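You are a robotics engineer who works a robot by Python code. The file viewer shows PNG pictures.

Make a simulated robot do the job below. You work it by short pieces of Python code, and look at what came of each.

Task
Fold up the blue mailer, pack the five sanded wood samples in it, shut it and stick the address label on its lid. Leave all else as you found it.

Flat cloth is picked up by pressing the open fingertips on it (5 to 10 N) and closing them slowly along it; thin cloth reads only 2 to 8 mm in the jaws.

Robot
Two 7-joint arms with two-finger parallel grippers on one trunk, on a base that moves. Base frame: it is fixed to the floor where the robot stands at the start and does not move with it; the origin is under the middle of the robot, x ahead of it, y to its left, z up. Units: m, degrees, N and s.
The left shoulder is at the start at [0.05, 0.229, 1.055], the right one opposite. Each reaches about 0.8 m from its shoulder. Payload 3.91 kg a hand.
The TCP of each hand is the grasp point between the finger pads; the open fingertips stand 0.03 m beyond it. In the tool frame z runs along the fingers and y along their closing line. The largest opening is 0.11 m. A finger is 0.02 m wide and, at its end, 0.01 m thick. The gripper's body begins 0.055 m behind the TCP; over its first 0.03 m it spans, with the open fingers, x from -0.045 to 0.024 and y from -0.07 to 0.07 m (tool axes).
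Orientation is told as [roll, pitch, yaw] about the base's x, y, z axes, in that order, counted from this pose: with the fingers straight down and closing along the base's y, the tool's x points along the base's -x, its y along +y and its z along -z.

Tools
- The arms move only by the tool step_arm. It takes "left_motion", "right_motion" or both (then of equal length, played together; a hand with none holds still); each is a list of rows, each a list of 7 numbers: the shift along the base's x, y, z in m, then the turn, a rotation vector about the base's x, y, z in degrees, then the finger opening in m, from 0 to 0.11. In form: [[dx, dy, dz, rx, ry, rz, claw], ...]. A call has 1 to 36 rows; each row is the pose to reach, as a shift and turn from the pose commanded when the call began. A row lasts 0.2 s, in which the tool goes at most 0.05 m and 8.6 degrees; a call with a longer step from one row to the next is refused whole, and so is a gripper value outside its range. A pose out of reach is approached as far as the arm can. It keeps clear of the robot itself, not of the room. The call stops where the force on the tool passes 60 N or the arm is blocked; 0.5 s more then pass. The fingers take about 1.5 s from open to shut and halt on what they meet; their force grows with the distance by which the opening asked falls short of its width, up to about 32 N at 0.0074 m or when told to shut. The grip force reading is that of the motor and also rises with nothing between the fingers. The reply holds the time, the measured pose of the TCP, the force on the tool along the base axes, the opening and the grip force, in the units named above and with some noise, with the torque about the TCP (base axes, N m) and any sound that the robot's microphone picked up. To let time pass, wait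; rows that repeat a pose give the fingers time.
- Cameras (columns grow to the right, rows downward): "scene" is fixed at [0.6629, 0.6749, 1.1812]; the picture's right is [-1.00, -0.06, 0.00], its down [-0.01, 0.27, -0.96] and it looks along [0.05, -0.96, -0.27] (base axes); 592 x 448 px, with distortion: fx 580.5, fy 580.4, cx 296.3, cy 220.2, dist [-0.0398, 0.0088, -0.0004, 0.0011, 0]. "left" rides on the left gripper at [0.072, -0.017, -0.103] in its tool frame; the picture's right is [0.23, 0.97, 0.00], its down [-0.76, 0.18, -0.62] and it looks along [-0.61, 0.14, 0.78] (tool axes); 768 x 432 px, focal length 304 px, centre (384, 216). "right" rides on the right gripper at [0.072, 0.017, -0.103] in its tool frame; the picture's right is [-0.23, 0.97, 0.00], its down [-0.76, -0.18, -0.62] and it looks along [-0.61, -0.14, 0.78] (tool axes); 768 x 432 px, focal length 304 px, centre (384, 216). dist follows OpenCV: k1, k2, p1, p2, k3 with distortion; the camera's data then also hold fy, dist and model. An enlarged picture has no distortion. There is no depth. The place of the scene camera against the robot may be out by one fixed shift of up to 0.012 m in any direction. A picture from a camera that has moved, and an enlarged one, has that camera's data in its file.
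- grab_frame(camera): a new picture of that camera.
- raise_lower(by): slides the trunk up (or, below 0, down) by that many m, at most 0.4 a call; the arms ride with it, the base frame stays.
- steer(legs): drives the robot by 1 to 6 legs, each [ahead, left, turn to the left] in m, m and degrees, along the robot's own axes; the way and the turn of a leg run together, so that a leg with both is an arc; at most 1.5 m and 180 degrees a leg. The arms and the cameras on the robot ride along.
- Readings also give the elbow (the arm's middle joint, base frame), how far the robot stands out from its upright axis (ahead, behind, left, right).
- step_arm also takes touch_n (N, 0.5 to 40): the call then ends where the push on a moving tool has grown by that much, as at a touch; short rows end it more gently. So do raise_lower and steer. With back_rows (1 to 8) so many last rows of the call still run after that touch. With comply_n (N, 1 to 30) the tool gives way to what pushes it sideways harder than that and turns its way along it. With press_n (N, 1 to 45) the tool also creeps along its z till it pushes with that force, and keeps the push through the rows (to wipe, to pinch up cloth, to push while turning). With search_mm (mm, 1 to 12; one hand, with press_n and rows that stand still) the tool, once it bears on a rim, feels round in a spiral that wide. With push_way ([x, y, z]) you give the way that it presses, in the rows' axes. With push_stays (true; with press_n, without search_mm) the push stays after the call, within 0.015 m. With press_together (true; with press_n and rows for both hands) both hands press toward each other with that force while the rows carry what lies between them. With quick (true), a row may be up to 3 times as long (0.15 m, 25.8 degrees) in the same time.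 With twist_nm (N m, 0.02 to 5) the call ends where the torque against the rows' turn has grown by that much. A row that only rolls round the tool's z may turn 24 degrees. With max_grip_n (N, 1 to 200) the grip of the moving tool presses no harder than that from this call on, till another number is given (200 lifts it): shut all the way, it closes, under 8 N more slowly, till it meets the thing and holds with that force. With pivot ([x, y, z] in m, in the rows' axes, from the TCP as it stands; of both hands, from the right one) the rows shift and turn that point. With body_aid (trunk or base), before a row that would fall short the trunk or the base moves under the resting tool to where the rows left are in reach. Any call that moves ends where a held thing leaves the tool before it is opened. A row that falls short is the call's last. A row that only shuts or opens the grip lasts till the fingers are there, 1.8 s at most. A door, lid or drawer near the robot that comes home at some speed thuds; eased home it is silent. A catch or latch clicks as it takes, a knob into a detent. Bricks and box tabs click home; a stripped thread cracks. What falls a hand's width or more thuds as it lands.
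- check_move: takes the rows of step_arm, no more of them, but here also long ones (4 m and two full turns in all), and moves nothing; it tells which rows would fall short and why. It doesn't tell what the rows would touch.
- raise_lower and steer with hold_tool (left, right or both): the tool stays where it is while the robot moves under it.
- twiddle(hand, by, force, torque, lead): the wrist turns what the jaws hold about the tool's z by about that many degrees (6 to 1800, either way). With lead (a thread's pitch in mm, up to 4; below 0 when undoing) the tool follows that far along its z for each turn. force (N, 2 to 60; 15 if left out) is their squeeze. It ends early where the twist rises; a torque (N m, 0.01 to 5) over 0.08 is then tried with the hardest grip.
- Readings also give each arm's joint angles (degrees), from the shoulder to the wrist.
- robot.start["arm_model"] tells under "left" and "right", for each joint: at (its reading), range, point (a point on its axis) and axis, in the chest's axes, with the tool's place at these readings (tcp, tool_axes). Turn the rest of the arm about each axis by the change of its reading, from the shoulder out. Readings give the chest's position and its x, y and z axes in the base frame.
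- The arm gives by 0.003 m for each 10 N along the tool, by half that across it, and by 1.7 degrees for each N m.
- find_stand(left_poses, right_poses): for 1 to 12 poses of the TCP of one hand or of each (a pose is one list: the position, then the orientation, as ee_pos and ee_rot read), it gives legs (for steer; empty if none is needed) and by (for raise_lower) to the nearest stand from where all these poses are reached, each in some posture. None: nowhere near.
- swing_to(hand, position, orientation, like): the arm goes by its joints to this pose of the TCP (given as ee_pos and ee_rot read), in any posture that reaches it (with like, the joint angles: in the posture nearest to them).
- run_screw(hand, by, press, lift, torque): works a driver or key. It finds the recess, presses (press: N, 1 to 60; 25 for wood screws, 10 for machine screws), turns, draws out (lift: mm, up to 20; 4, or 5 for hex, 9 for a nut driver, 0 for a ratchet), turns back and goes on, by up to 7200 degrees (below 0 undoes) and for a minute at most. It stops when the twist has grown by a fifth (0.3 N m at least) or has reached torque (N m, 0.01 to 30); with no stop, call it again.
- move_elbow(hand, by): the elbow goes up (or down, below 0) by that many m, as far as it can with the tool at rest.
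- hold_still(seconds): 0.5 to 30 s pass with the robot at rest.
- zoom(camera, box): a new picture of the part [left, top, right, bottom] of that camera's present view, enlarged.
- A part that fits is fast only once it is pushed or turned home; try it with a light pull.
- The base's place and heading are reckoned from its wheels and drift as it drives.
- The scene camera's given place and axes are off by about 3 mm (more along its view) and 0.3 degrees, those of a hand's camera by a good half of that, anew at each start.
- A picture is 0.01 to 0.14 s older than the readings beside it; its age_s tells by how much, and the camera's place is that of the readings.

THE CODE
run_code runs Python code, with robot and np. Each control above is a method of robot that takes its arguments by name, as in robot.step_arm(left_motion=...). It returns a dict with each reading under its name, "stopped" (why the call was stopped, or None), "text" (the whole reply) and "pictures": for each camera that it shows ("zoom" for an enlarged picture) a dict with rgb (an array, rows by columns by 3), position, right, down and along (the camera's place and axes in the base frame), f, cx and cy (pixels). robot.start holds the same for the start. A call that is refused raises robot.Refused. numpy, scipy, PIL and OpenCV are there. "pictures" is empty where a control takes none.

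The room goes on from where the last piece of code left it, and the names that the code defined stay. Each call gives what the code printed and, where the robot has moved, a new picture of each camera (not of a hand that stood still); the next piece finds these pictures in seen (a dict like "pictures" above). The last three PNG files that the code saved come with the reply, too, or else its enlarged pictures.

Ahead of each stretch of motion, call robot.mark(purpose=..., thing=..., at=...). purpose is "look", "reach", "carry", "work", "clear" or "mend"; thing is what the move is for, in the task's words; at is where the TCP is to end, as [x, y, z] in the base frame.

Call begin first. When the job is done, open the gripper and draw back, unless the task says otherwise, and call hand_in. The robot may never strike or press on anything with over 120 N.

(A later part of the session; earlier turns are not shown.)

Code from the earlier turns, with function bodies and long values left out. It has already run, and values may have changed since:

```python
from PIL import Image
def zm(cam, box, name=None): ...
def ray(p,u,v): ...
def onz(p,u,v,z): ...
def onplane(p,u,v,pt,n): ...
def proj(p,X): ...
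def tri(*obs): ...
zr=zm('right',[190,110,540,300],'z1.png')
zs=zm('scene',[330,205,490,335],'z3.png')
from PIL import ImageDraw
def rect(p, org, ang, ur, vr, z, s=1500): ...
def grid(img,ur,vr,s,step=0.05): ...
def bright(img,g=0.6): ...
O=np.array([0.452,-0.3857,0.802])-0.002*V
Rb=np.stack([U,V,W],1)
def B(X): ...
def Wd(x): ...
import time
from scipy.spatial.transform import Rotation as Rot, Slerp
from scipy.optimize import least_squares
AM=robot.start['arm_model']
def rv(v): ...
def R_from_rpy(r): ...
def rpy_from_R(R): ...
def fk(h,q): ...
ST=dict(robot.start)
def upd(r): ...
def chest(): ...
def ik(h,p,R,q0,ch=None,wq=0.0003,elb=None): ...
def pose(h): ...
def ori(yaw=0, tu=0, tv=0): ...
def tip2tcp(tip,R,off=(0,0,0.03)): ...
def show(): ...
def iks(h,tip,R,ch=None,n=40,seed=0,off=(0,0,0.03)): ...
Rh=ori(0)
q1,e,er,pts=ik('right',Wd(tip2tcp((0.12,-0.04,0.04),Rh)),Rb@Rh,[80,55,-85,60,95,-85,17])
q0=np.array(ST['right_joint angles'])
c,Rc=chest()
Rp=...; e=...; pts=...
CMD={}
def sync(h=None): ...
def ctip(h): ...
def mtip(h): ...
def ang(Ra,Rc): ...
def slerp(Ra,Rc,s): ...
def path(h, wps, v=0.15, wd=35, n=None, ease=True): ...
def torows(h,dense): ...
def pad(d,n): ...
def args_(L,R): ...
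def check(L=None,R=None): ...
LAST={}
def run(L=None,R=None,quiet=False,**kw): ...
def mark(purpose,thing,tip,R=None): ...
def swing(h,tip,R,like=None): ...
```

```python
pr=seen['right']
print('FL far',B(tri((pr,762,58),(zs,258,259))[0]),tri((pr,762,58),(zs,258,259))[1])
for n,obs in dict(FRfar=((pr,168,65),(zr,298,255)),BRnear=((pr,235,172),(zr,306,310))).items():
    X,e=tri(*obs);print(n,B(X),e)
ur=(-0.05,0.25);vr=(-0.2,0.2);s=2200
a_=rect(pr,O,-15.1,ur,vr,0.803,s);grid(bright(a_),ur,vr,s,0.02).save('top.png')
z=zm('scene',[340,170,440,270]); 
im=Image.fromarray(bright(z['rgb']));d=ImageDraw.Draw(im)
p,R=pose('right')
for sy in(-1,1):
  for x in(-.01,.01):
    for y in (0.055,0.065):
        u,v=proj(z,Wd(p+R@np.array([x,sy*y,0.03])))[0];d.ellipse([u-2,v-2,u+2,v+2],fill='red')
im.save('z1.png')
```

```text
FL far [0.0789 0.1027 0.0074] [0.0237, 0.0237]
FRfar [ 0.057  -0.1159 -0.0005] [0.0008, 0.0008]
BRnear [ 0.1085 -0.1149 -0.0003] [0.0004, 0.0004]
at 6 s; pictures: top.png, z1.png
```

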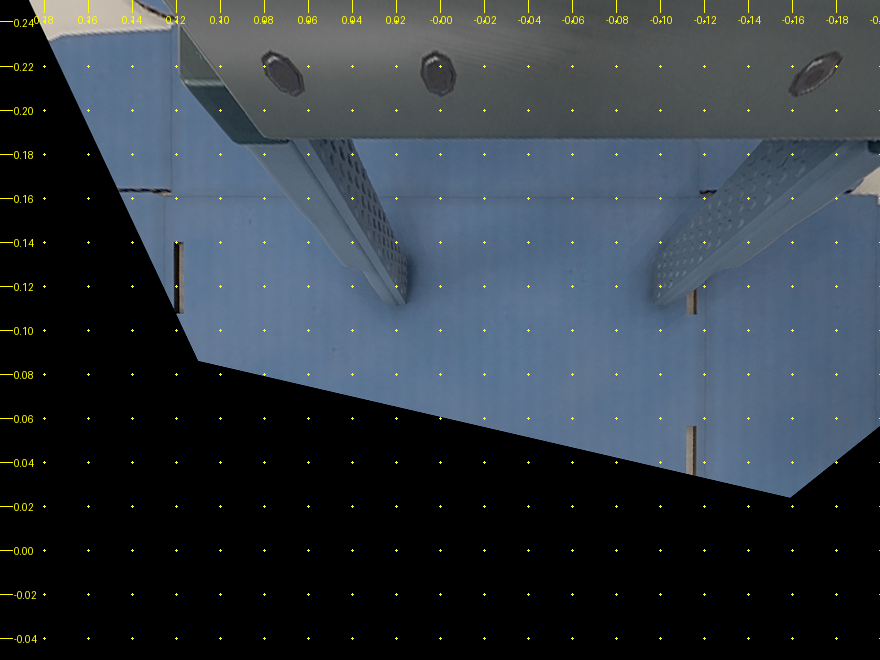

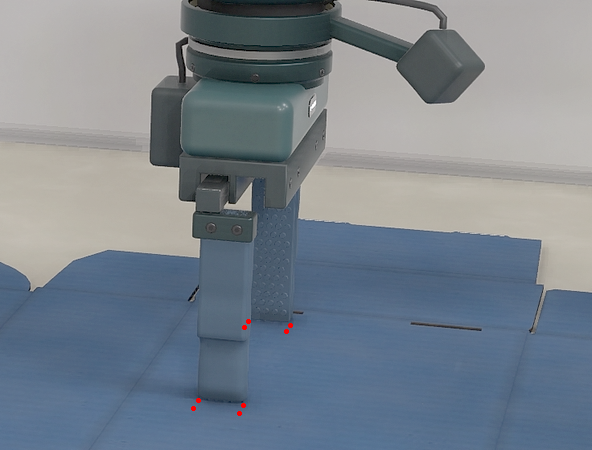

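```python
SOFF=np.array([0,0,-0.0035])
def fixs(p):
    p=dict(p);p['position']=np.array(p['position'])+SOFF;return p
def sz(box,name=None,g=0.6):
    p=fixs(zm('scene',box))
    if name: Image.fromarray(bright(p['rgb'],g)).save(name)
    return p
t=ctip('right')+[-0.075,0.07,0]
mark('work','blue mailer',t)
r=run(R=path('right',[(ctip('right'),)],n=3)+path('right',[(t,Rh)],v=0.06),press_n=6,push_stays=True)
show()
```

```text
right joints allow a turn about the tool's z of: [130.0, -210.0]
left tip [-0.1225  0.2937  0.1108] z [ 0.  0. -1.] x [-0.966 -0.259  0.   ] open 0.11 gf 0.1 F [0.  0.3 0. ] elbow [-0.244  0.539  0.204] q [79.7, -2.8, -63.5, 85.3, 76.3, -115.5, 82.5]
right tip [0.0458 0.0298 0.0011] z [ 0.002  0.    -1.   ] x [-1.    -0.002 -0.002] open 0.1098 gf 0.0 F [ 0.6 -1.2  1.8] elbow [-0.192 -0.152  0.222] q [79.4, 58.7, -80.3, 85.2, 84.5, -90.2, 41.1]
stopped None chest [-0.537  0.257  0.252] clock 9.3
at 9 s; pictures: scene, right
```

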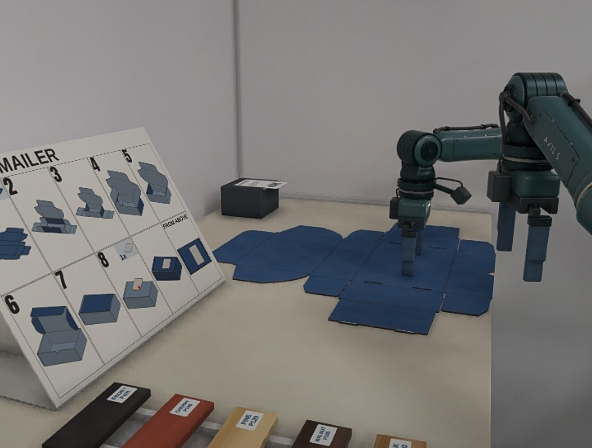

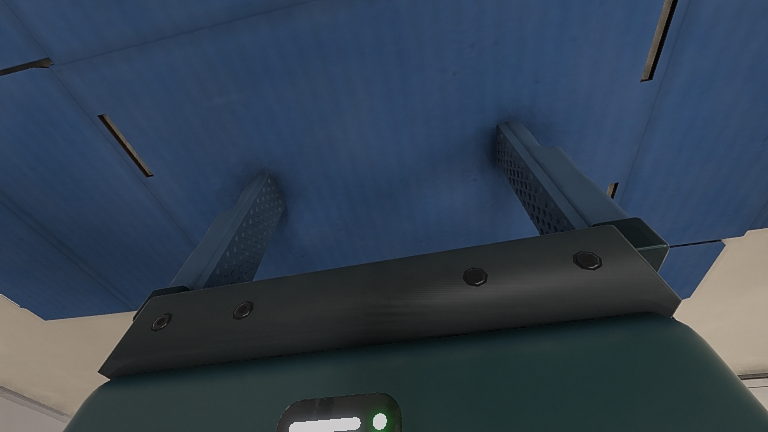

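```python
print(r['text'])
pr=seen['right']
ur=(-0.12,0.2);vr=(-0.2,0.25);s=2000
a_=rect(pr,O,-15.1,ur,vr,0.8025,s);grid(bright(a_),ur,vr,s,0.02).save('top.png')
zA=sz([300,205,500,345]);ur=(-0.16,0.3);vr=(-0.3,0.38);s=1400
a_=rect(zA,O,-15.1,ur,vr,0.8025,s);grid(bright(a_),ur,vr,s,0.05).save('top2.png')
```

```text
clock: 9.3
left_ee_pos: [0.4097, -0.0722, 0.9428]
left_ee_rot: [0.0, 0.0, -0.1]
left_force: [0.1, 0.3, 0.0]
left_moment: [-0.01, 0.0, -0.02]
left_opening: 0.11
left_grasp_force: 0.1
left_joint angles: [79.7, -2.8, -63.5, 85.3, 76.3, -115.5, 82.5]
left_elbow: [0.3561, 0.1966, 1.0056]
right_ee_pos: [0.5034, -0.3708, 0.8331]
right_ee_rot: [0.0, -0.1, -15.0]
right_force: [0.3, -1.3, 1.8]
right_still pressing with: 6
right_moment: [0.09, -0.03, -0.05]
right_opening: 0.1098
right_grasp_force: 0.0
right_joint angles: [79.4, 58.7, -80.3, 85.2, 84.5, -90.2, 41.1]
right_elbow: [0.2261, -0.4841, 1.0238]
right joints allow a turn about the tool's z of: [130.0, -210.0]
trunk travel left (down, up): [-0.273, 0.23]
robot x, y, heading: [-0.0009, 0.0001, 0.0]
stands out: [0.551, 0.295, 0.295, 0.546]
chest position: [-0.0001, 0.0003, 1.0536]
chest axes: [[1.0, 0.0, 0.0002], [0.0, 1.0, 0.0], [-0.0002, 0.0, 1.0]]
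at 9 s; pictures: top.png, top2.png
```

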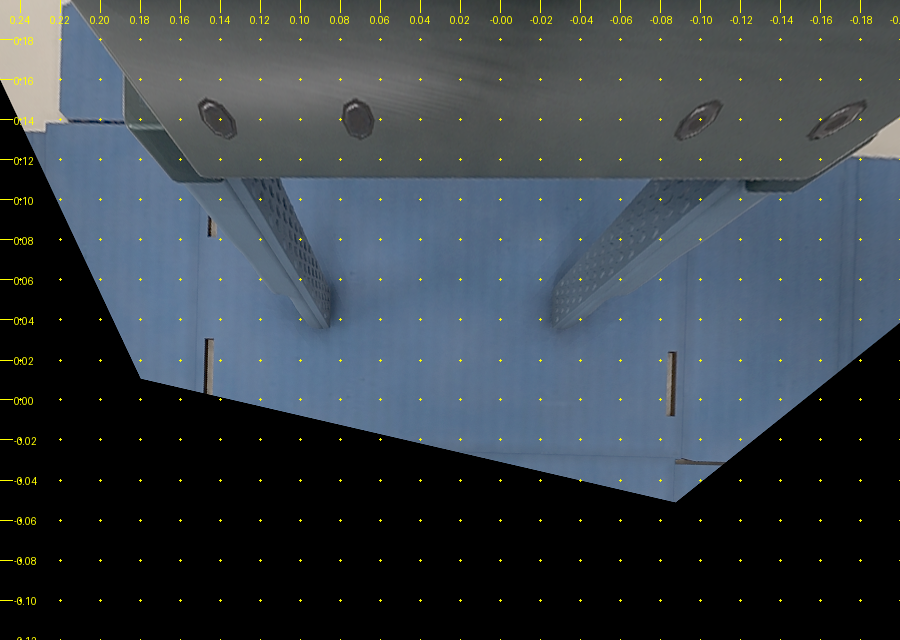

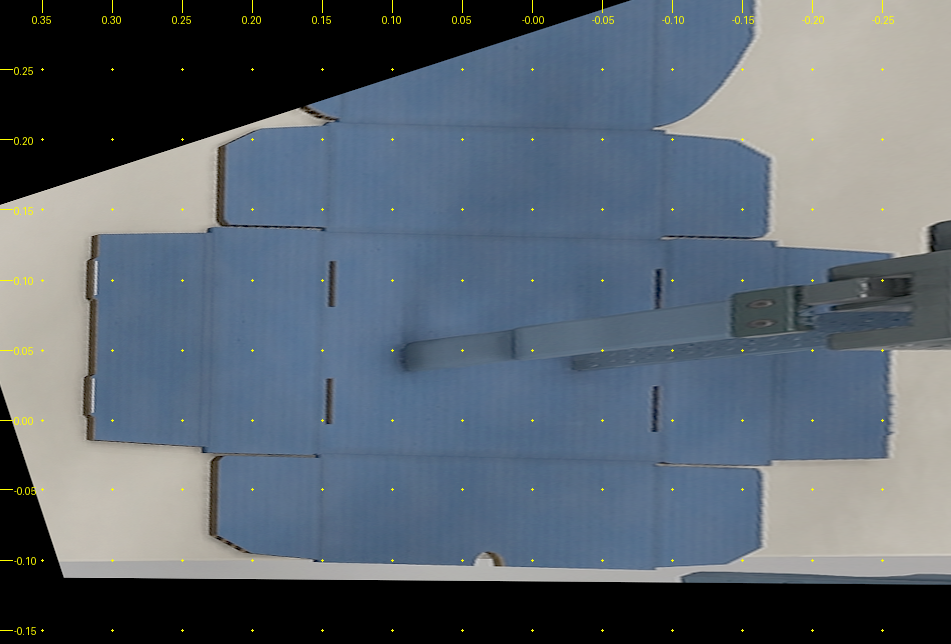

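```python
r=upd(robot.hold_still(seconds=0.6));show();print(r['right_moment'])
```

```text
left tip [-0.1226  0.2936  0.1109] z [ 0.  0. -1.] x [-0.966 -0.259  0.   ] open 0.11 gf 0.1 F [ 0.7 -0.  -0.9] elbow [-0.244  0.539  0.204] q [79.7, -2.8, -63.5, 85.3, 76.2, -115.5, 82.5]
right tip [0.0457 0.0298 0.0011] z [ 0.003  0.    -1.   ] x [-1.    -0.002 -0.003] open 0.1099 gf 0.0 F [ 1.3 -2.1  3.6] elbow [-0.192 -0.152  0.222] q [79.4, 58.7, -80.3, 85.2, 84.4, -90.2, 41.1]
stopped None chest [-0.537  0.257  0.252] clock 9.9
[0.01, -0.01, -0.03]
at 10 s; pictures: scene
```

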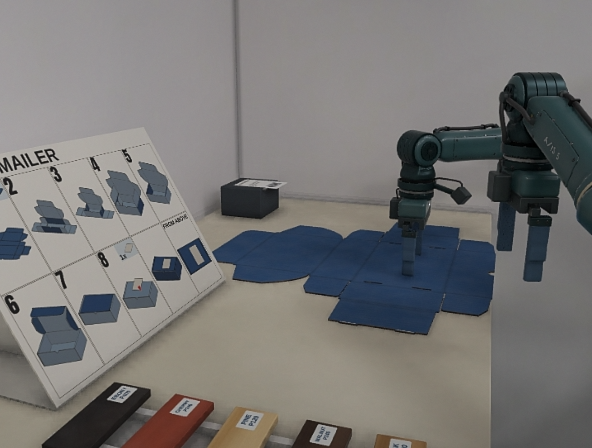

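```python
sync('right');CMD['right'][2]=0.11
t0=ctip('right')+[0,0,-0.002]
t=t0+[-0.047,0.037,0]
mark('work','blue mailer',t)
r=run(R=path('right',[(t0,),(t,ori(1.5))],v=0.04))
show()
pr=r['pictures']['right']
ur=(-0.12,0.2);vr=(-0.15,0.25);s=2000
a_=rect(pr,O,-15.1,ur,vr,0.8025,s);grid(bright(a_),ur,vr,s,0.02).save('top.png')
```

```text
right joints allow a turn about the tool's z of: [120.0, -220.0]
left tip [-0.1227  0.2937  0.1109] z [ 0.  0. -1.] x [-0.966 -0.259  0.   ] open 0.11 gf 0.1 F [ 0.4  0.6 -0.4] elbow [-0.244  0.539  0.204] q [79.7, -2.8, -63.5, 85.3, 76.2, -115.5, 82.5]
right tip [-0.0007  0.0679  0.0005] z [ 0.003  0.    -1.   ] x [-1.    -0.021 -0.003] open 0.1096 gf 0.0 F [ 4.1 -2.6 10.4] elbow [-0.2   -0.158  0.218] q [78.0, 60.1, -79.6, 98.0, 84.0, -90.7, 51.2]
stopped None chest [-0.537  0.257  0.252] clock 12.0
Traceback (most recent call last):
  File "code17", line 8, in <module>
    pr=r['pictures']['right']
       ~~~~~~~~~~~~~^^^^^^^^^
KeyError: 'right'
at 12 s; pictures: scene, right
```

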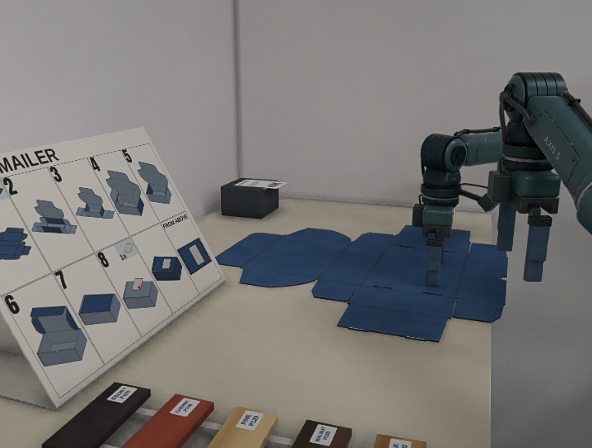

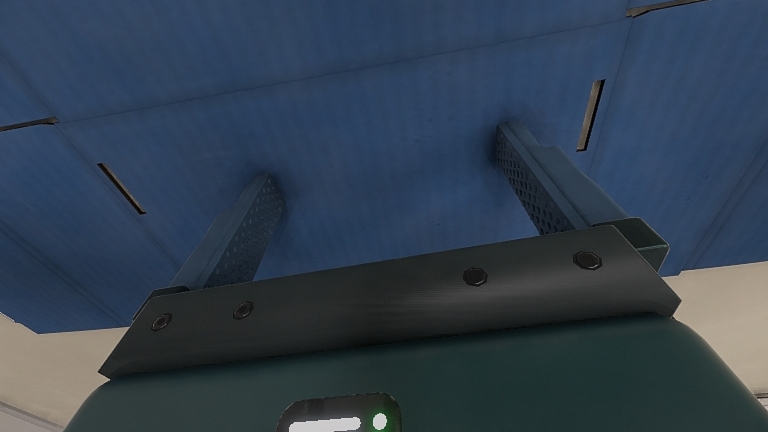

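```python
pr=seen['right']
ur=(-0.12,0.12);vr=(-0.15,0.25);s=2200
a_=rect(pr,O,-15.1,ur,vr,0.8025,s);grid(bright(a_),ur,vr,s,0.02).save('top.png')
zA=sz([300,205,520,350]);ur=(-0.16,0.3);vr=(-0.3,0.38);s=1400
a_=rect(zA,O,-15.1,ur,vr,0.8025,s);grid(bright(a_),ur,vr,s,0.05).save('top2.png')
```

```text
at 12 s; pictures: top.png, top2.png
```

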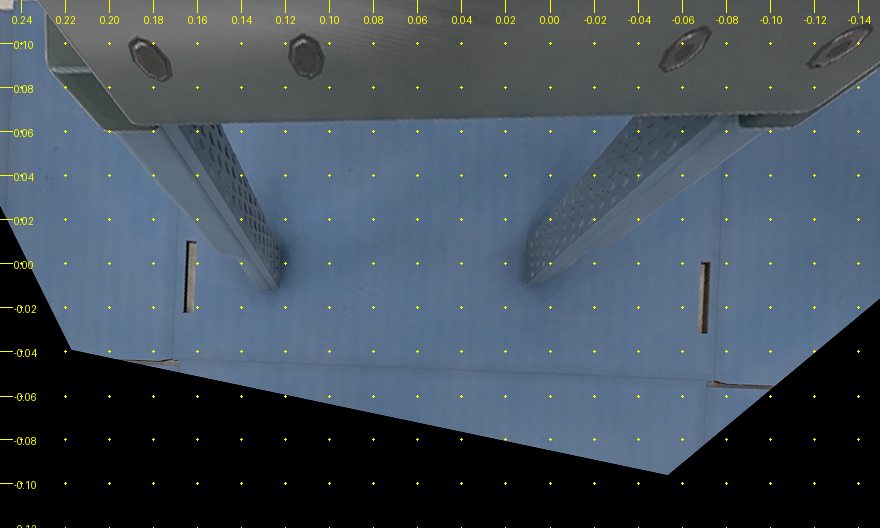

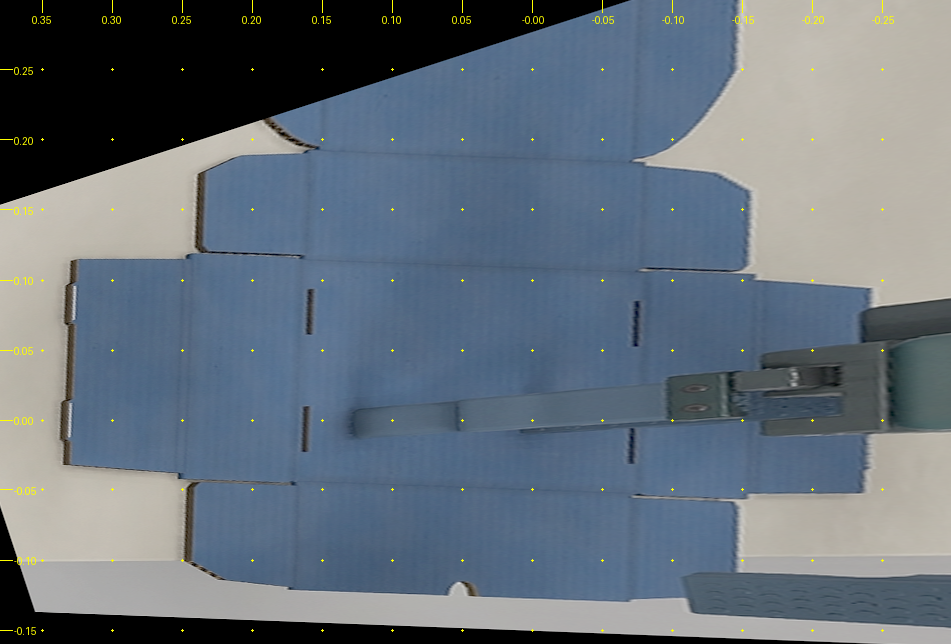

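```python
BO=np.array([-0.0485,0.0485,0.]);BA=-2.1
def bx(u,v,w): return BO+rv([0,0,BA])@np.array([u,v,w],float)
def bR(R): return rv([0,0,BA])@R
def tob(X): return (np.array(X)-BO)@rv([0,0,BA])
def grab(cam):
    p=robot.grab_frame(camera=cam)['pictures'][cam]
    return fixs(p) if cam=='scene' else p
Rp=bR(ori(0,45)@rv([28,0,0]))
def cp(cu,cw,v=0.085): return bx(cu-0.0104,v,cw-0.0037)
hold=bx(0.115,-0.04,-0.0015);Rh=bR(ori(0))
Rr=path('right',[(ctip('right')*[1,1,0]+[0,0,0.009],),(hold*[1,1,0]+[0,0,0.009],Rh),(hold*[1,1,0]+[0,0,0.004],)],v=0.08)
Ll=path('left',[((-0.165,0.2,0.045),slerp(CMD['left'][1],Rp,0.8),0.02),(cp(-0.10,-0.022),Rp,0),(cp(-0.085,-0.022),Rp,0)],v=0.14)
check(Ll,Rr)
mark('reach','blue mailer',Ll[-1][0],Rp)
run(Ll,Rr)
run(R=path('right',[(hold,)],v=0.012))
show()
z=sz([430,210,590,340],'z1.png')
```

```text
check: every row is in reach
left joints allow a turn about the tool's z of: [330.0, -110.0] | right joints allow a turn about the tool's z of: [130.0, -210.0]
right joints allow a turn about the tool's z of: [130.0, -210.0]
left tip [-0.1421  0.1362 -0.0254] z [ 0.606 -0.492 -0.625] x [-0.709  0.021 -0.705] open 0.0003 gf 22.6 F [ 0.4  0.1 -0.4] elbow [-0.274  0.543  0.116] q [64.5, 0.2, -97.3, 107.1, 18.5, -63.3, 90.5]
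right tip [0.0654 0.0053 0.002 ] z [ 0.  0. -1.] x [-0.999  0.04   0.   ] open 0.1101 gf 0.0 F [ 2.  -1.   7.7] elbow [-0.193 -0.15   0.219] q [79.1, 58.3, -79.3, 78.6, 84.1, -90.2, 37.1]
stopped None chest [-0.537  0.258  0.252] clock 15.6
at 16 s; pictures: scene, right, left, z1.png
```

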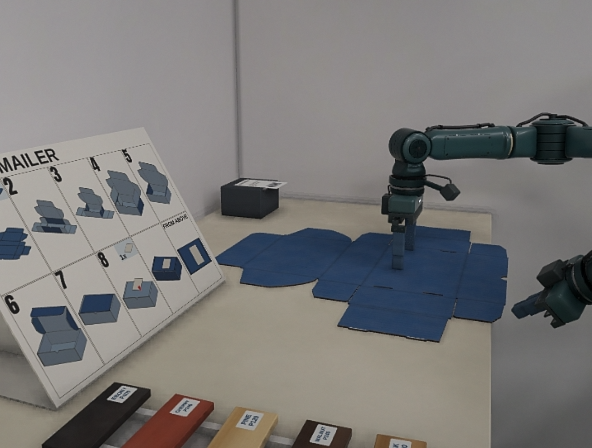

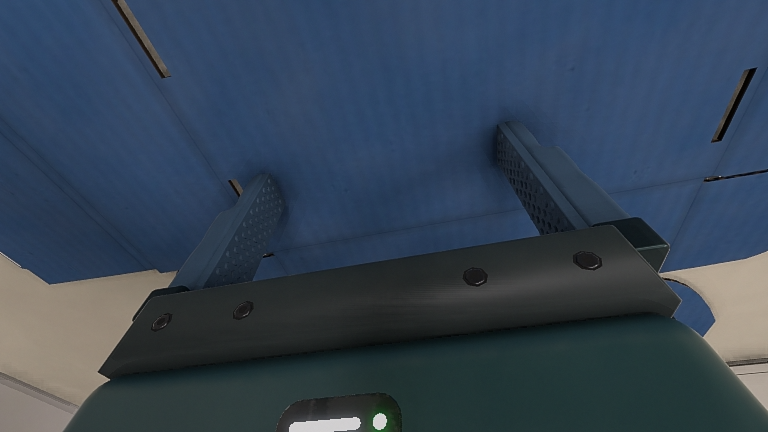

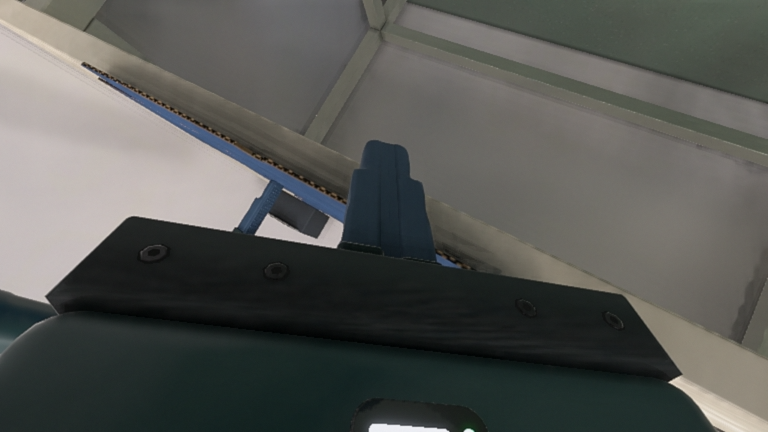

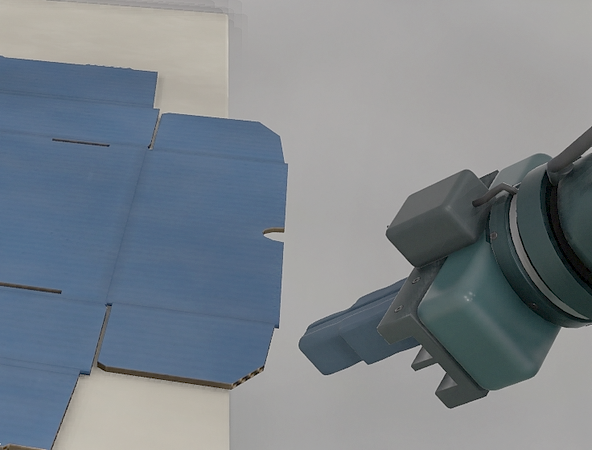

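```python
def arcF(th,r=0.053,t=0.003):
    a=np.radians(th);d=np.array([-np.cos(a),np.sin(a)]);n=np.array([-np.sin(a),-np.cos(a)])
    return d*r+n*t
w=[(cp(-0.064,-0.022),),(cp(-0.064,0.0),),(cp(-0.060,0.012),),(cp(-0.048,0.028),)]+[(cp(*arcF(t)),) for t in (55,70,85,100)]
mark('work','blue mailer: front wall',w[-1][0],Rp)
run(path('left',w,v=0.06));show()
sz([410,170,560,330],'z1.png')
run(path('left',[(cp(*arcF(t)),) for t in (85,70,55)],v=0.06));show()
zz=sz([410,170,560,330],'z2.png')
```

```text
left joints allow a turn about the tool's z of: [160.0, -140.0]
left tip [-0.0513  0.1348  0.0476] z [ 0.598 -0.496 -0.63 ] x [-0.715  0.024 -0.698] open 0.0003 gf 22.3 F [-4.7  2.  -2.4] elbow [-0.253  0.537  0.177] q [75.1, -2.7, -88.4, 93.6, 37.7, -56.7, 77.6]
right tip [0.0677 0.0073 0.0034] z [ 0.009  0.003 -1.   ] x [-0.999  0.045 -0.009] open 0.11 gf 0.0 F [ 6.7  0.5 12.7] elbow [-0.192 -0.15   0.226] q [79.2, 58.1, -79.2, 78.4, 84.0, -90.0, 37.5]
stopped None chest [-0.538  0.258  0.253] clock 18.7
left joints allow a turn about the tool's z of: [160.0, -130.0]
left tip [-0.0874  0.1353  0.0374] z [ 0.607 -0.492 -0.624] x [-0.707  0.026 -0.707] open 0.0003 gf 22.5 F [-0.2  0.4 -0.5] elbow [-0.255  0.541  0.157] q [72.3, -1.3, -89.8, 101.5, 31.3, -61.6, 82.7]
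right tip [0.0662 0.0058 0.0006] z [ 0.003 -0.002 -1.   ] x [-0.999  0.042 -0.003] open 0.1097 gf 0.0 F [ 3.  -0.   7.4] elbow [-0.191 -0.151  0.221] q [79.0, 58.1, -79.3, 78.5, 84.0, -89.9, 37.3]
stopped None chest [-0.537  0.257  0.253] clock 19.9
at 20 s; pictures: scene, left, z1.png, z2.png
```

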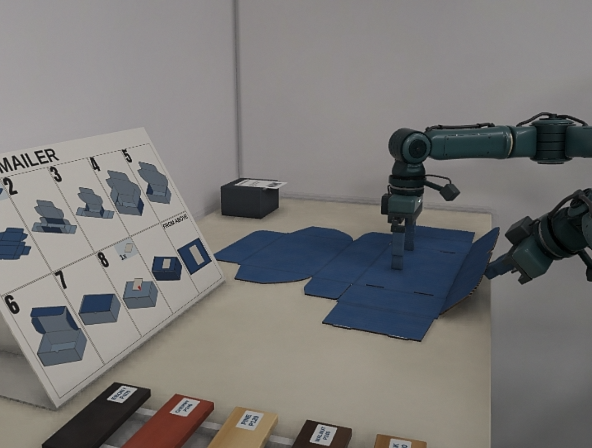

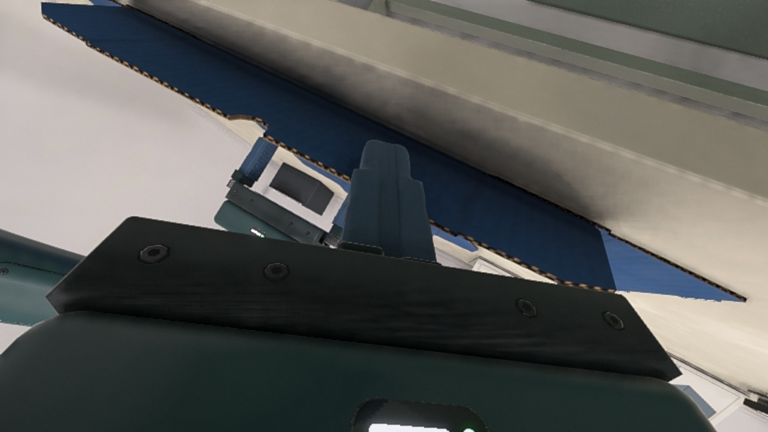

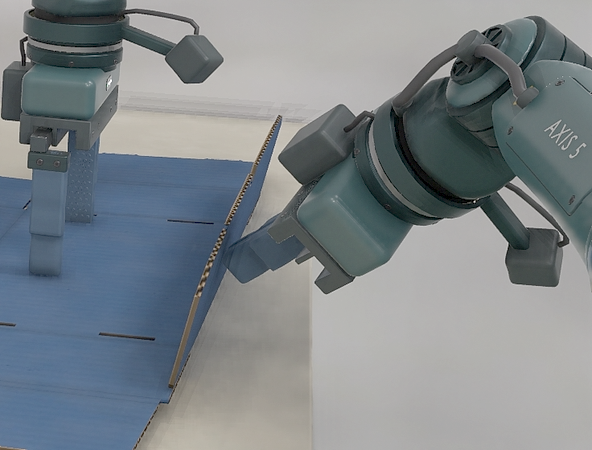

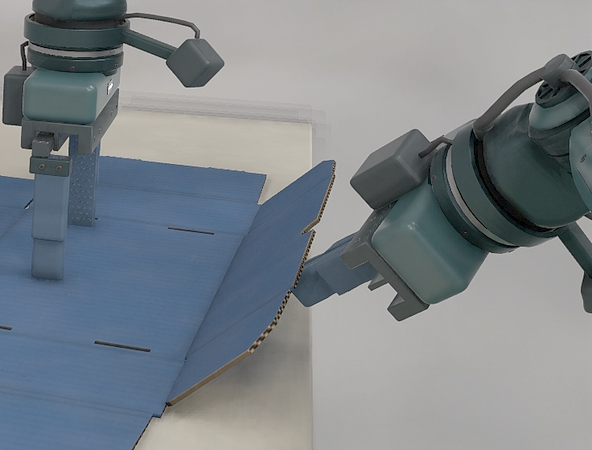

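```python
def T(R=np.eye(3),t=(0,0,0)):
    M=np.eye(4);M[:3,:3]=R;M[:3,3]=t;return M
def hinge(pt,ax,deg):
    R=rv(np.array(ax,float)*deg);pt=np.array(pt,float);return T(R,pt-R@pt)
D=0.1605;HW=0.1235;EW=0.119
def panels(s):
    g=lambda k:s.get(k,0.)
    Tb=T(rv([0,0,g('a')])@rv([g('rx'),g('ry'),0]),(g('u'),g('v'),g('w')));P={}
    P['base']=(Tb,[(0,HW),(D,HW),(D,-HW),(0,-HW)])
    Tf=Tb@hinge((0,0,0),(0,1,0),g('F'));Tk=Tb@hinge((D,0,0),(0,-1,0),g('K'))
    P['F']=(Tf,[(0,EW),(-0.0765,EW),(-0.0765,0.011),(-0.066,0),(-0.0765,-0.011),(-0.0765,-EW),(0,-EW)])
    P['K']=(Tk,[(D,EW),(0.239,EW),(0.239,-EW),(D,-EW)])
    Tl=Tk@hinge((0.239,0,0),(0,-1,0),g('Ld'));P['Ld']=(Tl,[(0.239,.111),(0.393,.111),(0.393,-.111),(0.239,-.111)])
    P['Tk']=(Tl@hinge((0.393,0,0),(0,-1,0),g('Tk')),[(0.393,.107),(0.447,.107),(0.460,.101),(0.466,.088),(0.466,-.088),(0.460,-.101),(0.447,-.107),(0.393,-.107)])
    for n,sg in(('l',1),('r',-1)):
        m=lambda L:[(a,b*sg) for a,b in L]
        P['eF'+n]=(Tf@hinge((0,sg*EW,0),(sg,0,0),g('eF'+n)),m([(-0.002,EW),(-0.002,0.195),(-0.058,0.195),(-0.070,0.171),(-0.074,EW)]))
        P['eK'+n]=(Tk@hinge((0,sg*EW,0),(sg,0,0),g('eK'+n)),m([(0.163,EW),(0.163,0.195),(0.220,0.195),(0.233,0.171),(0.236,EW)]))
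        P['w'+n]=(Tl@hinge((0,sg*.111,0),(sg,0,0),g('w'+n)),m([(0.241,.111),(0.249,.136),(0.268,.156),(0.307,.181),(0.363,.181),(0.387,.111)]))
        Ts=Tb@hinge((0,sg*HW,0),(sg,0,0),g('S'+n));P['S'+n]=(Ts,m([(0.001,HW),(0.001,0.200),(D,0.200),(D,HW)]))
        Tp=Ts@hinge((0,sg*.200,0),(sg,0,0),g('I'+n)/2);Ti=Tp@hinge((0,sg*.2055,0),(sg,0,0),g('I'+n)/2)
        P['I'+n]=(Ti,m([(0.004,.2055),(0.007,.283),(0.024,.283),(0.026,.287),(0.053,.287),(0.055,.283),(0.108,.283),(0.110,.287),(0.137,.287),(0.139,.283),(0.154,.283),(0.157,.2055)]))
        P['s1'+n]=(Tb,m([(0.024,.1145),(0.056,.1145),(0.056,.1185),(0.024,.1185)]))
        P['s2'+n]=(Tb,m([(0.108,.1145),(0.140,.1145),(0.140,.1185),(0.108,.1185)]))
    return P
def pt(s,name,u,v,w=0.):
    return (panels(s)[name][0]@np.array([u,v,w,1]))[:3]
def WdN(X): return O+np.atleast_2d(X)@Rb.T
def overlay(p,s,name=None,g=0.6,only=None,scale=1):
    im=Image.fromarray(bright(p['rgb'],g))
    if scale!=1: im=im.resize((int(im.width*scale),int(im.height*scale)),Image.BICUBIC)
    d=ImageDraw.Draw(im)
    for k,(M,poly) in panels(s).items():
        if only and k not in only: continue
        X=np.array([(M@np.array([a,b,0,1]))[:3] for a,b in poly+[poly[0]]])
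        X=np.concatenate([np.linspace(a,b,8) for a,b in zip(X[:-1],X[1:])])
        Xw=WdN(X);q=(proj(p,Xw)+0.5)*scale-0.5;ok=((Xw-np.array(p['position']))@np.array(p['along']))>0.02
        for i in range(len(q)-1):
            if ok[i] and ok[i+1] and abs(q[i:i+2]).max()<4000: d.line([tuple(q[i]),tuple(q[i+1])],fill=(255,60,60),width=1)
    if name: im.save(name)
    return im
def fit(s,keys,obs):
    def f(x):
        t=dict(s);t.update(zip(keys,x));e=[]
        for p,(nm,*c),(a,b) in obs:
            X=Wd(pt(t,nm,*c));dist=np.linalg.norm(X-np.array(p['position']))
            e+=list((proj(p,X)[0]-[a,b])*dist/p['f']*1000)
        return e
    r=least_squares(f,[s.get(k,0.) for k in keys],x_scale=[0.001 if k in 'uvw' else 1 for k in keys])
    t=dict(s);t.update(zip(keys,[float(x) for x in r.x]));print({k:round(t[k],4) for k in keys},'res mm',np.round(r.fun,1));return t
pr=grab('right');Image.fromarray(bright(pr['rgb'])).save('z1.png')
SB=dict(u=BO[0],v=BO[1],a=BA,w=0.0005)
SB=fit(SB,['u','v','a','F'],[(zz,('base',0.024,0.1165),(150,351)),(zz,('base',0.056,0.1165),(95,343)),(zz,('base',0.024,-0.1165),(213,232)),(zz,('base',0.056,-0.1165),(168,229)),(zz,('eFl',-0.002,0.195),(166,404)),(zz,('eFl',-0.058,0.195),(249,350))])
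overlay(sz([200,170,560,370]),SB,'z2.png',scale=1.6);overlay(pr,SB,'z1.png')
```

```text
{'u': -0.0435, 'v': 0.0538, 'a': -5.6355, 'F': 45.2674} res mm [-0.7 -0.7 -0.  -1.   0.1  0.9  0.  -1.2  0.9  1.7 -0.3  0.2]
at 20 s; pictures: z2.png, z1.png
```

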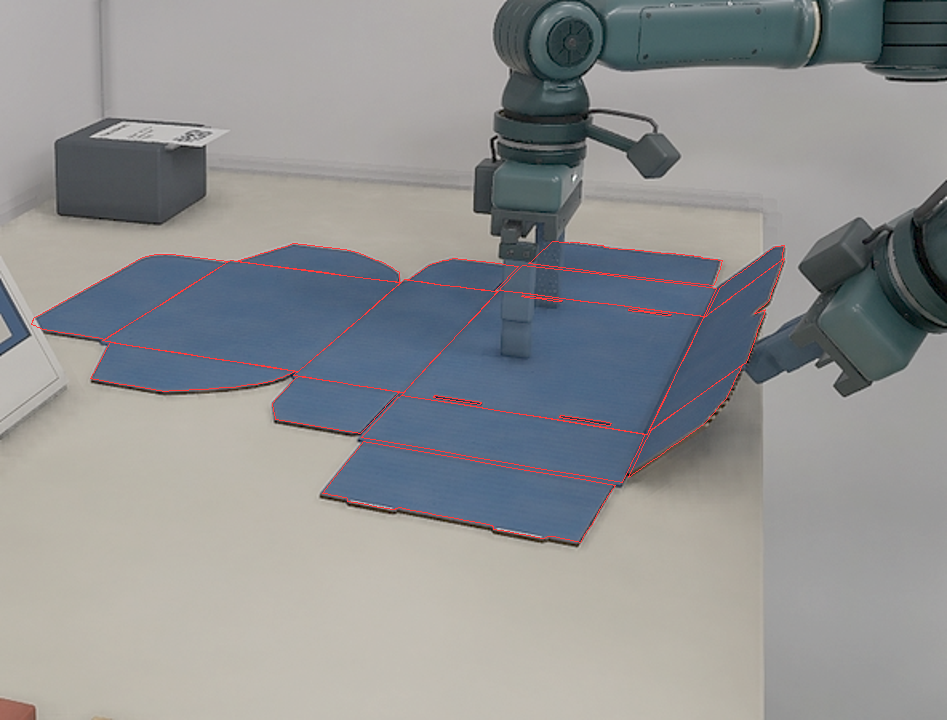

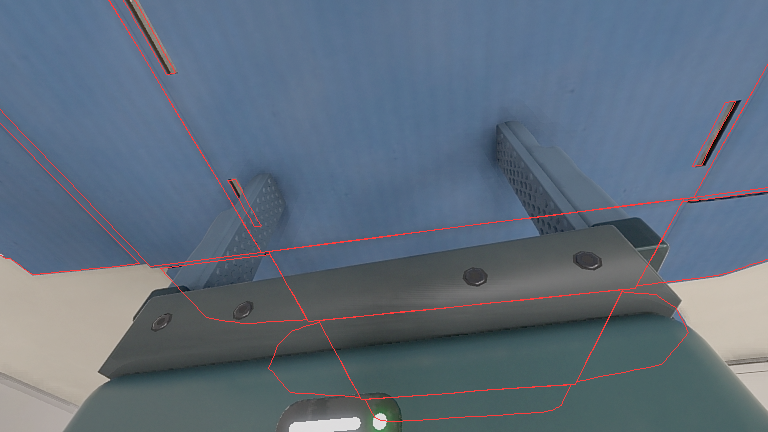

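```python
def setbox(s):
    global BO,BA
    BO=np.array([s['u'],s['v'],0.]);BA=s['a']
setbox(SB);print(tob(mtip('right')),tob(mtip('left')))
Rp=bR(ori(0,45)@rv([28,0,0]))
mark('work','blue mailer: front wall',cp(*arcF(137,0.063),v=0.06),Rp)
run(path('left',[(cp(*arcF(45,0.063,0.005),v=0.06),Rp)],v=0.06),path('right',[(ctip('right')+[0,0,-0.004],)],v=0.01),quiet=True)
run(path('left',[(cp(*arcF(t,0.063),v=0.06),) for t in range(57,138,10)],v=0.06));show()
za=sz([390,170,540,330],'z1.png')
run(path('left',[(cp(*arcF(t,0.063),v=0.06),) for t in range(127,70,-10)],v=0.07));show()
zz=sz([390,170,540,330],'z2.png')
```

```text
[ 0.1138 -0.037   0.0006] [-0.0518  0.0768  0.0374]
left joints allow a turn about the tool's z of: [290.0, -130.0]
left tip [-0.0036  0.1111  0.0434] z [ 0.581 -0.531 -0.617] x [-0.698  0.066 -0.713] open 0.0003 gf 22.0 F [-0.4  1.2  4.8] elbow [-0.241  0.502  0.18 ] q [76.0, -8.6, -88.4, 77.7, 44.6, -46.7, 65.8]
right tip [0.0661 0.0058 0.0006] z [ 0.003 -0.    -1.   ] x [-0.999  0.04  -0.003] open 0.1097 gf 0.1 F [ 1.4 -1.2 13.6] elbow [-0.194 -0.15   0.222] q [78.8, 58.0, -79.3, 78.3, 83.9, -89.8, 37.1]
stopped None chest [-0.538  0.256  0.254] clock 23.9
left joints allow a turn about the tool's z of: [160.0, -140.0]
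left tip [-0.0636  0.1166  0.0554] z [ 0.579 -0.529 -0.62 ] x [-0.7    0.067 -0.711] open 0.0003 gf 22.4 F [-0.6  0.2  0. ] elbow [-0.249  0.531  0.176] q [76.2, -4.2, -88.4, 93.9, 39.1, -55.8, 75.8]
right tip [0.0661 0.0058 0.0006] z [ 0.002 -0.    -1.   ] x [-0.999  0.04  -0.002] open 0.1097 gf 0.1 F [ 0.9 -1.6 13.8] elbow [-0.192 -0.15   0.222] q [79.1, 58.1, -79.2, 78.4, 84.0, -90.2, 37.2]
stopped None chest [-0.538  0.257  0.25 ] clock 26.0
at 26 s; pictures: scene, left, z1.png, z2.png
```

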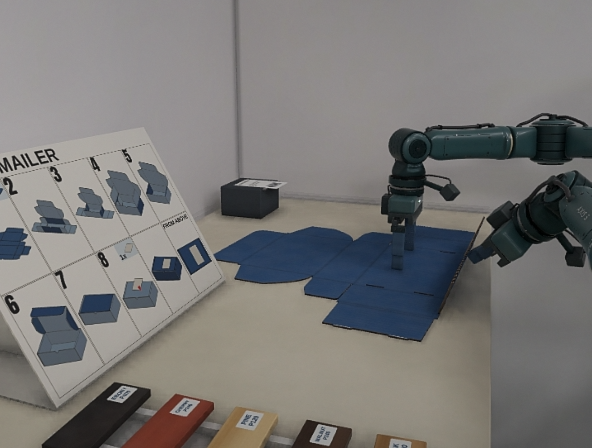

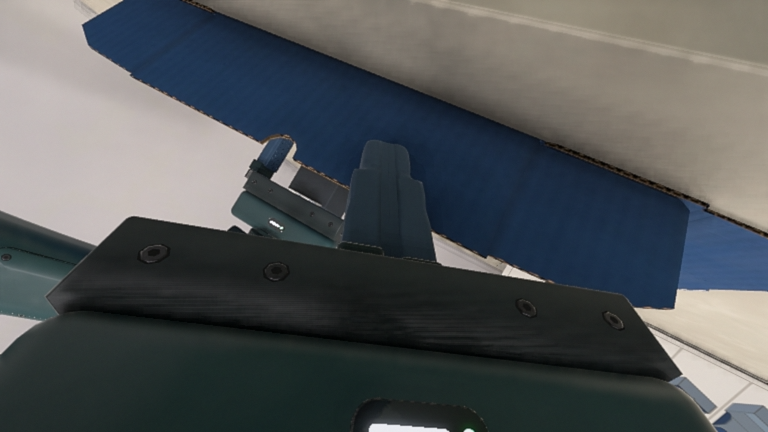

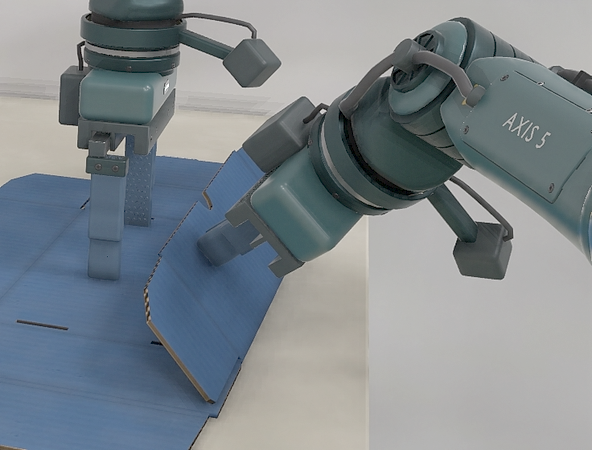

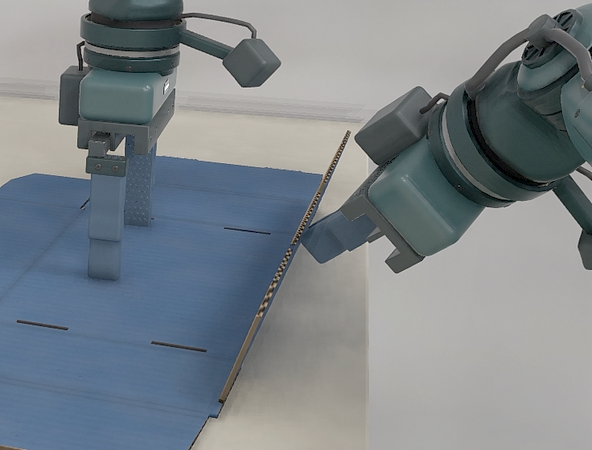

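```python
s1=fit(dict(SB,F=130),['F'],[(za,('eFl',-0.002,0.195),(212,400)),(za,('eFl',-0.058,0.195),(150,317))])
s2=fit(dict(SB,F=70),['F'],[(zz,('eFl',-0.002,0.195),(219,401)),(zz,('eFl',-0.058,0.195),(256,317))])
overlay(za,s1,'z1.png');overlay(zz,s2,'z2.png')
print(tob(mtip('left'))+[0.0104,0,0.0037])
z=zm('left',[300,100,470,200]);Image.fromarray(bright(z['rgb'])).save('z3.png')
```

```text
{'F': 131.9215} res mm [3.9 3.5 2.4 3.7]
{'F': 75.4148} res mm [ 1.9  2.8  0.1 -0.4]
[-0.0158  0.0606  0.0591]
at 26 s; pictures: z1.png, z2.png, z3.png
```

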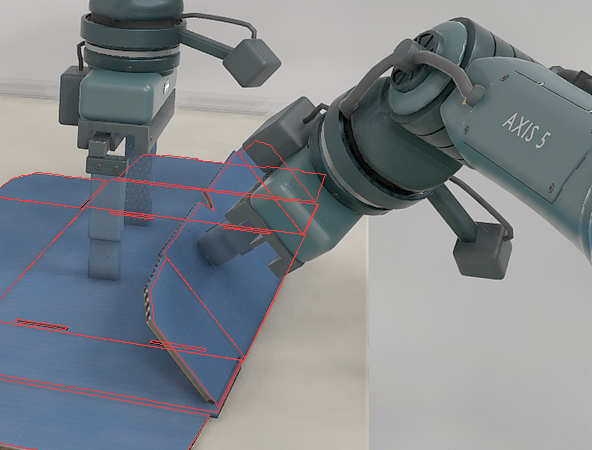

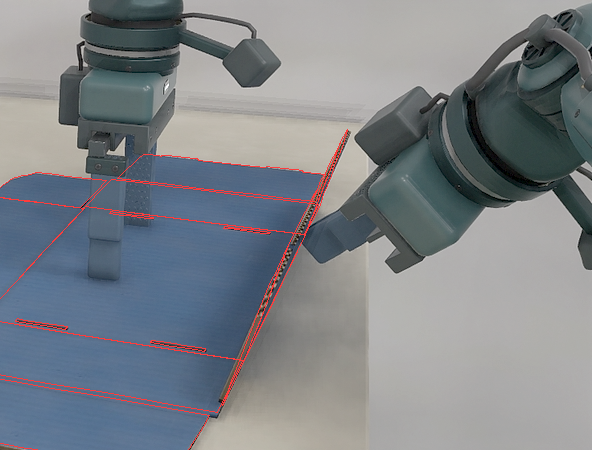

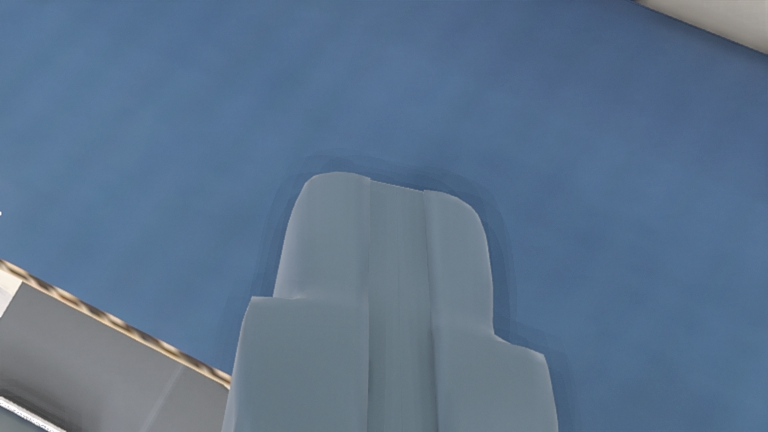

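```python
mark('clear','blue mailer: front wall',cp(*arcF(62,0.063),v=0.06),Rp)
run(path('left',[(cp(*arcF(62,0.063),v=0.06),)],v=0.05));show()
zz=sz([390,170,540,330]);overlay(zz,s2,'z2.png')
time.sleep(2)
zy=sz([390,170,540,330]);overlay(zy,s2,'z3.png')
```

```text
left joints allow a turn about the tool's z of: [160.0, -140.0]
left tip [-0.08    0.1182  0.0497] z [ 0.579 -0.529 -0.62 ] x [-0.7    0.067 -0.711] open 0.0003 gf 22.7 F [0.5 0.4 0.2] elbow [-0.251  0.529  0.174] q [75.0, -3.5, -89.0, 97.2, 36.6, -57.6, 78.1]
right tip [0.0661 0.0058 0.0006] z [ 0.002 -0.    -1.   ] x [-0.999  0.04  -0.002] open 0.1097 gf 0.0 F [ 0.5 -1.5 13.4] elbow [-0.192 -0.15   0.222] q [79.1, 58.1, -79.2, 78.4, 84.0, -90.2, 37.2]
stopped None chest [-0.538  0.257  0.25 ] clock 26.8
at 27 s; pictures: scene, left, z2.png, z3.png
```

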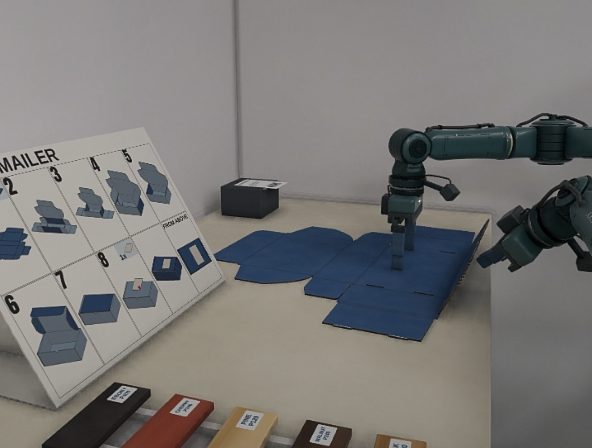

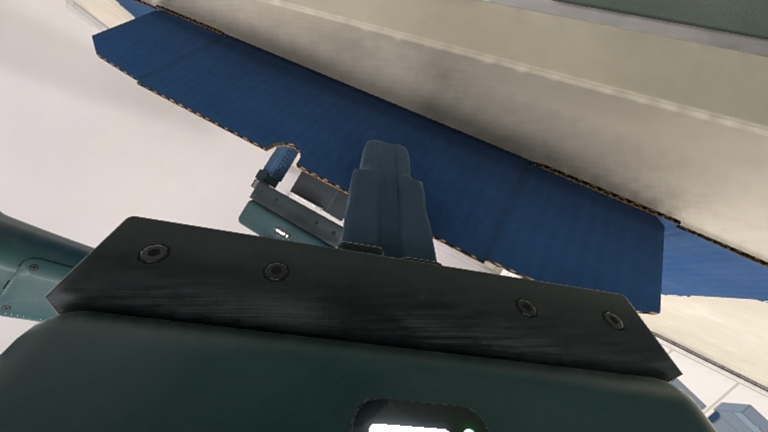

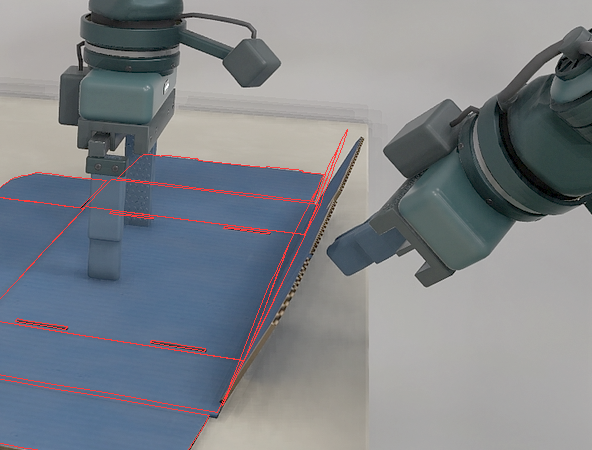

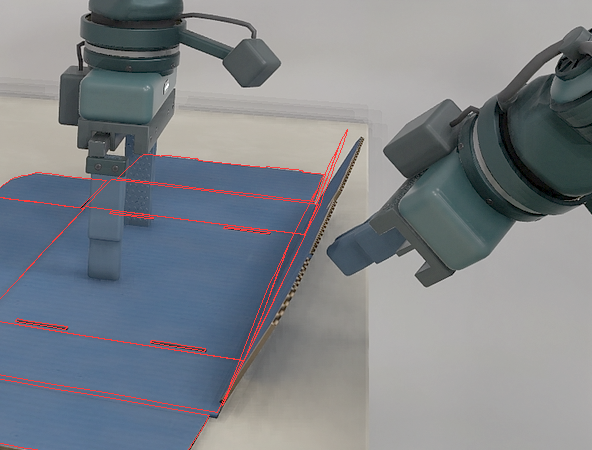

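```python
def support(R,n,half=(0.01,0.01),rr=0.002):
    # offset from tip centre to the fingertip point that leads along n
    l=R.T@n
    return R@np.array([np.tanh(l[0]*12)*(half[0]-rr),np.tanh(l[1]*12)*(half[1]-rr),-rr])+rr*n
def pushF(th,r,v,R,gap=0.003):
    a=np.radians(th);d=np.array([-np.cos(a),0,np.sin(a)]);n=np.array([np.sin(a),0,np.cos(a)])
    return bx(*(d*r-n*gap+[0,v,0]))-support(R,rv([0,0,BA])@n)
mark('work','blue mailer: front wall',pushF(170,0.06,0.06,Rp),Rp)
run(path('left',[(pushF(t,0.061,0.06,Rp),) for t in (75,90,105,120,135,148,160,170)],v=0.08));show()
upd(robot.hold_still(seconds=3));show()
za=sz([390,170,540,330]);overlay(za,dict(SB,F=170),'z1.png')
run(path('left',[(pushF(t,0.061,0.06,Rp),) for t in (160,148,135,120,105,90,75,65)],v=0.1));show()
zz=sz([390,170,540,330]);overlay(zz,dict(SB,F=85),'z2.png')
```

```text
left joints allow a turn about the tool's z of: [270.0, -110.0]
left tip [0.0216 0.1004 0.037 ] z [ 0.582 -0.539 -0.608] x [-0.692  0.064 -0.719] open 0.0003 gf 22.8 F [-10.    5.4  20.8] elbow [-0.247  0.481  0.178] q [75.8, -12.6, -88.8, 67.7, 48.9, -41.7, 59.8]
right tip [0.0662 0.0058 0.0006] z [ 0.012  0.001 -1.   ] x [-0.999  0.044 -0.012] open 0.1099 gf 0.1 F [ 6.1 -1.6 13.2] elbow [-0.192 -0.15   0.222] q [78.7, 58.1, -79.3, 78.3, 83.7, -89.5, 37.2]
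stopped None chest [-0.54   0.258  0.253] clock 29.1
left tip [0.0255 0.0998 0.0281] z [ 0.582 -0.537 -0.61 ] x [-0.693  0.065 -0.718] open 0.0003 gf 21.9 F [-1.9  1.  11.6] elbow [-0.247  0.48   0.176] q [75.4, -13.1, -89.1, 66.5, 48.6, -41.2, 59.6]
right tip [0.0661 0.0057 0.0006] z [ 0.007 -0.    -1.   ] x [-0.999  0.044 -0.007] open 0.1099 gf 0.1 F [ 3.8 -1.8 13.8] elbow [-0.192 -0.15   0.222] q [78.8, 58.1, -79.2, 78.4, 83.8, -89.8, 37.3]
stopped None chest [-0.539  0.257  0.252] clock 32.4
left joints allow a turn about the tool's z of: [150.0, -140.0]
left tip [-0.0698  0.1114  0.0338] z [ 0.577 -0.53  -0.621] x [-0.701  0.068 -0.71 ] open 0.0003 gf 22.4 F [ 0.2 -0.8 -0.5] elbow [-0.252  0.519  0.161] q [72.8, -5.1, -89.9, 93.3, 34.9, -55.4, 76.9]
right tip [0.0661 0.0056 0.0006] z [ 0.005 -0.002 -1.   ] x [-0.999  0.044 -0.005] open 0.1099 gf 0.0 F [ 1.  -1.7 14.3] elbow [-0.194 -0.149  0.224] q [78.9, 58.1, -79.2, 78.4, 83.9, -89.9, 37.3]
stopped None chest [-0.537  0.257  0.253] clock 34.1
at 34 s; pictures: scene, left, z1.png, z2.png
```

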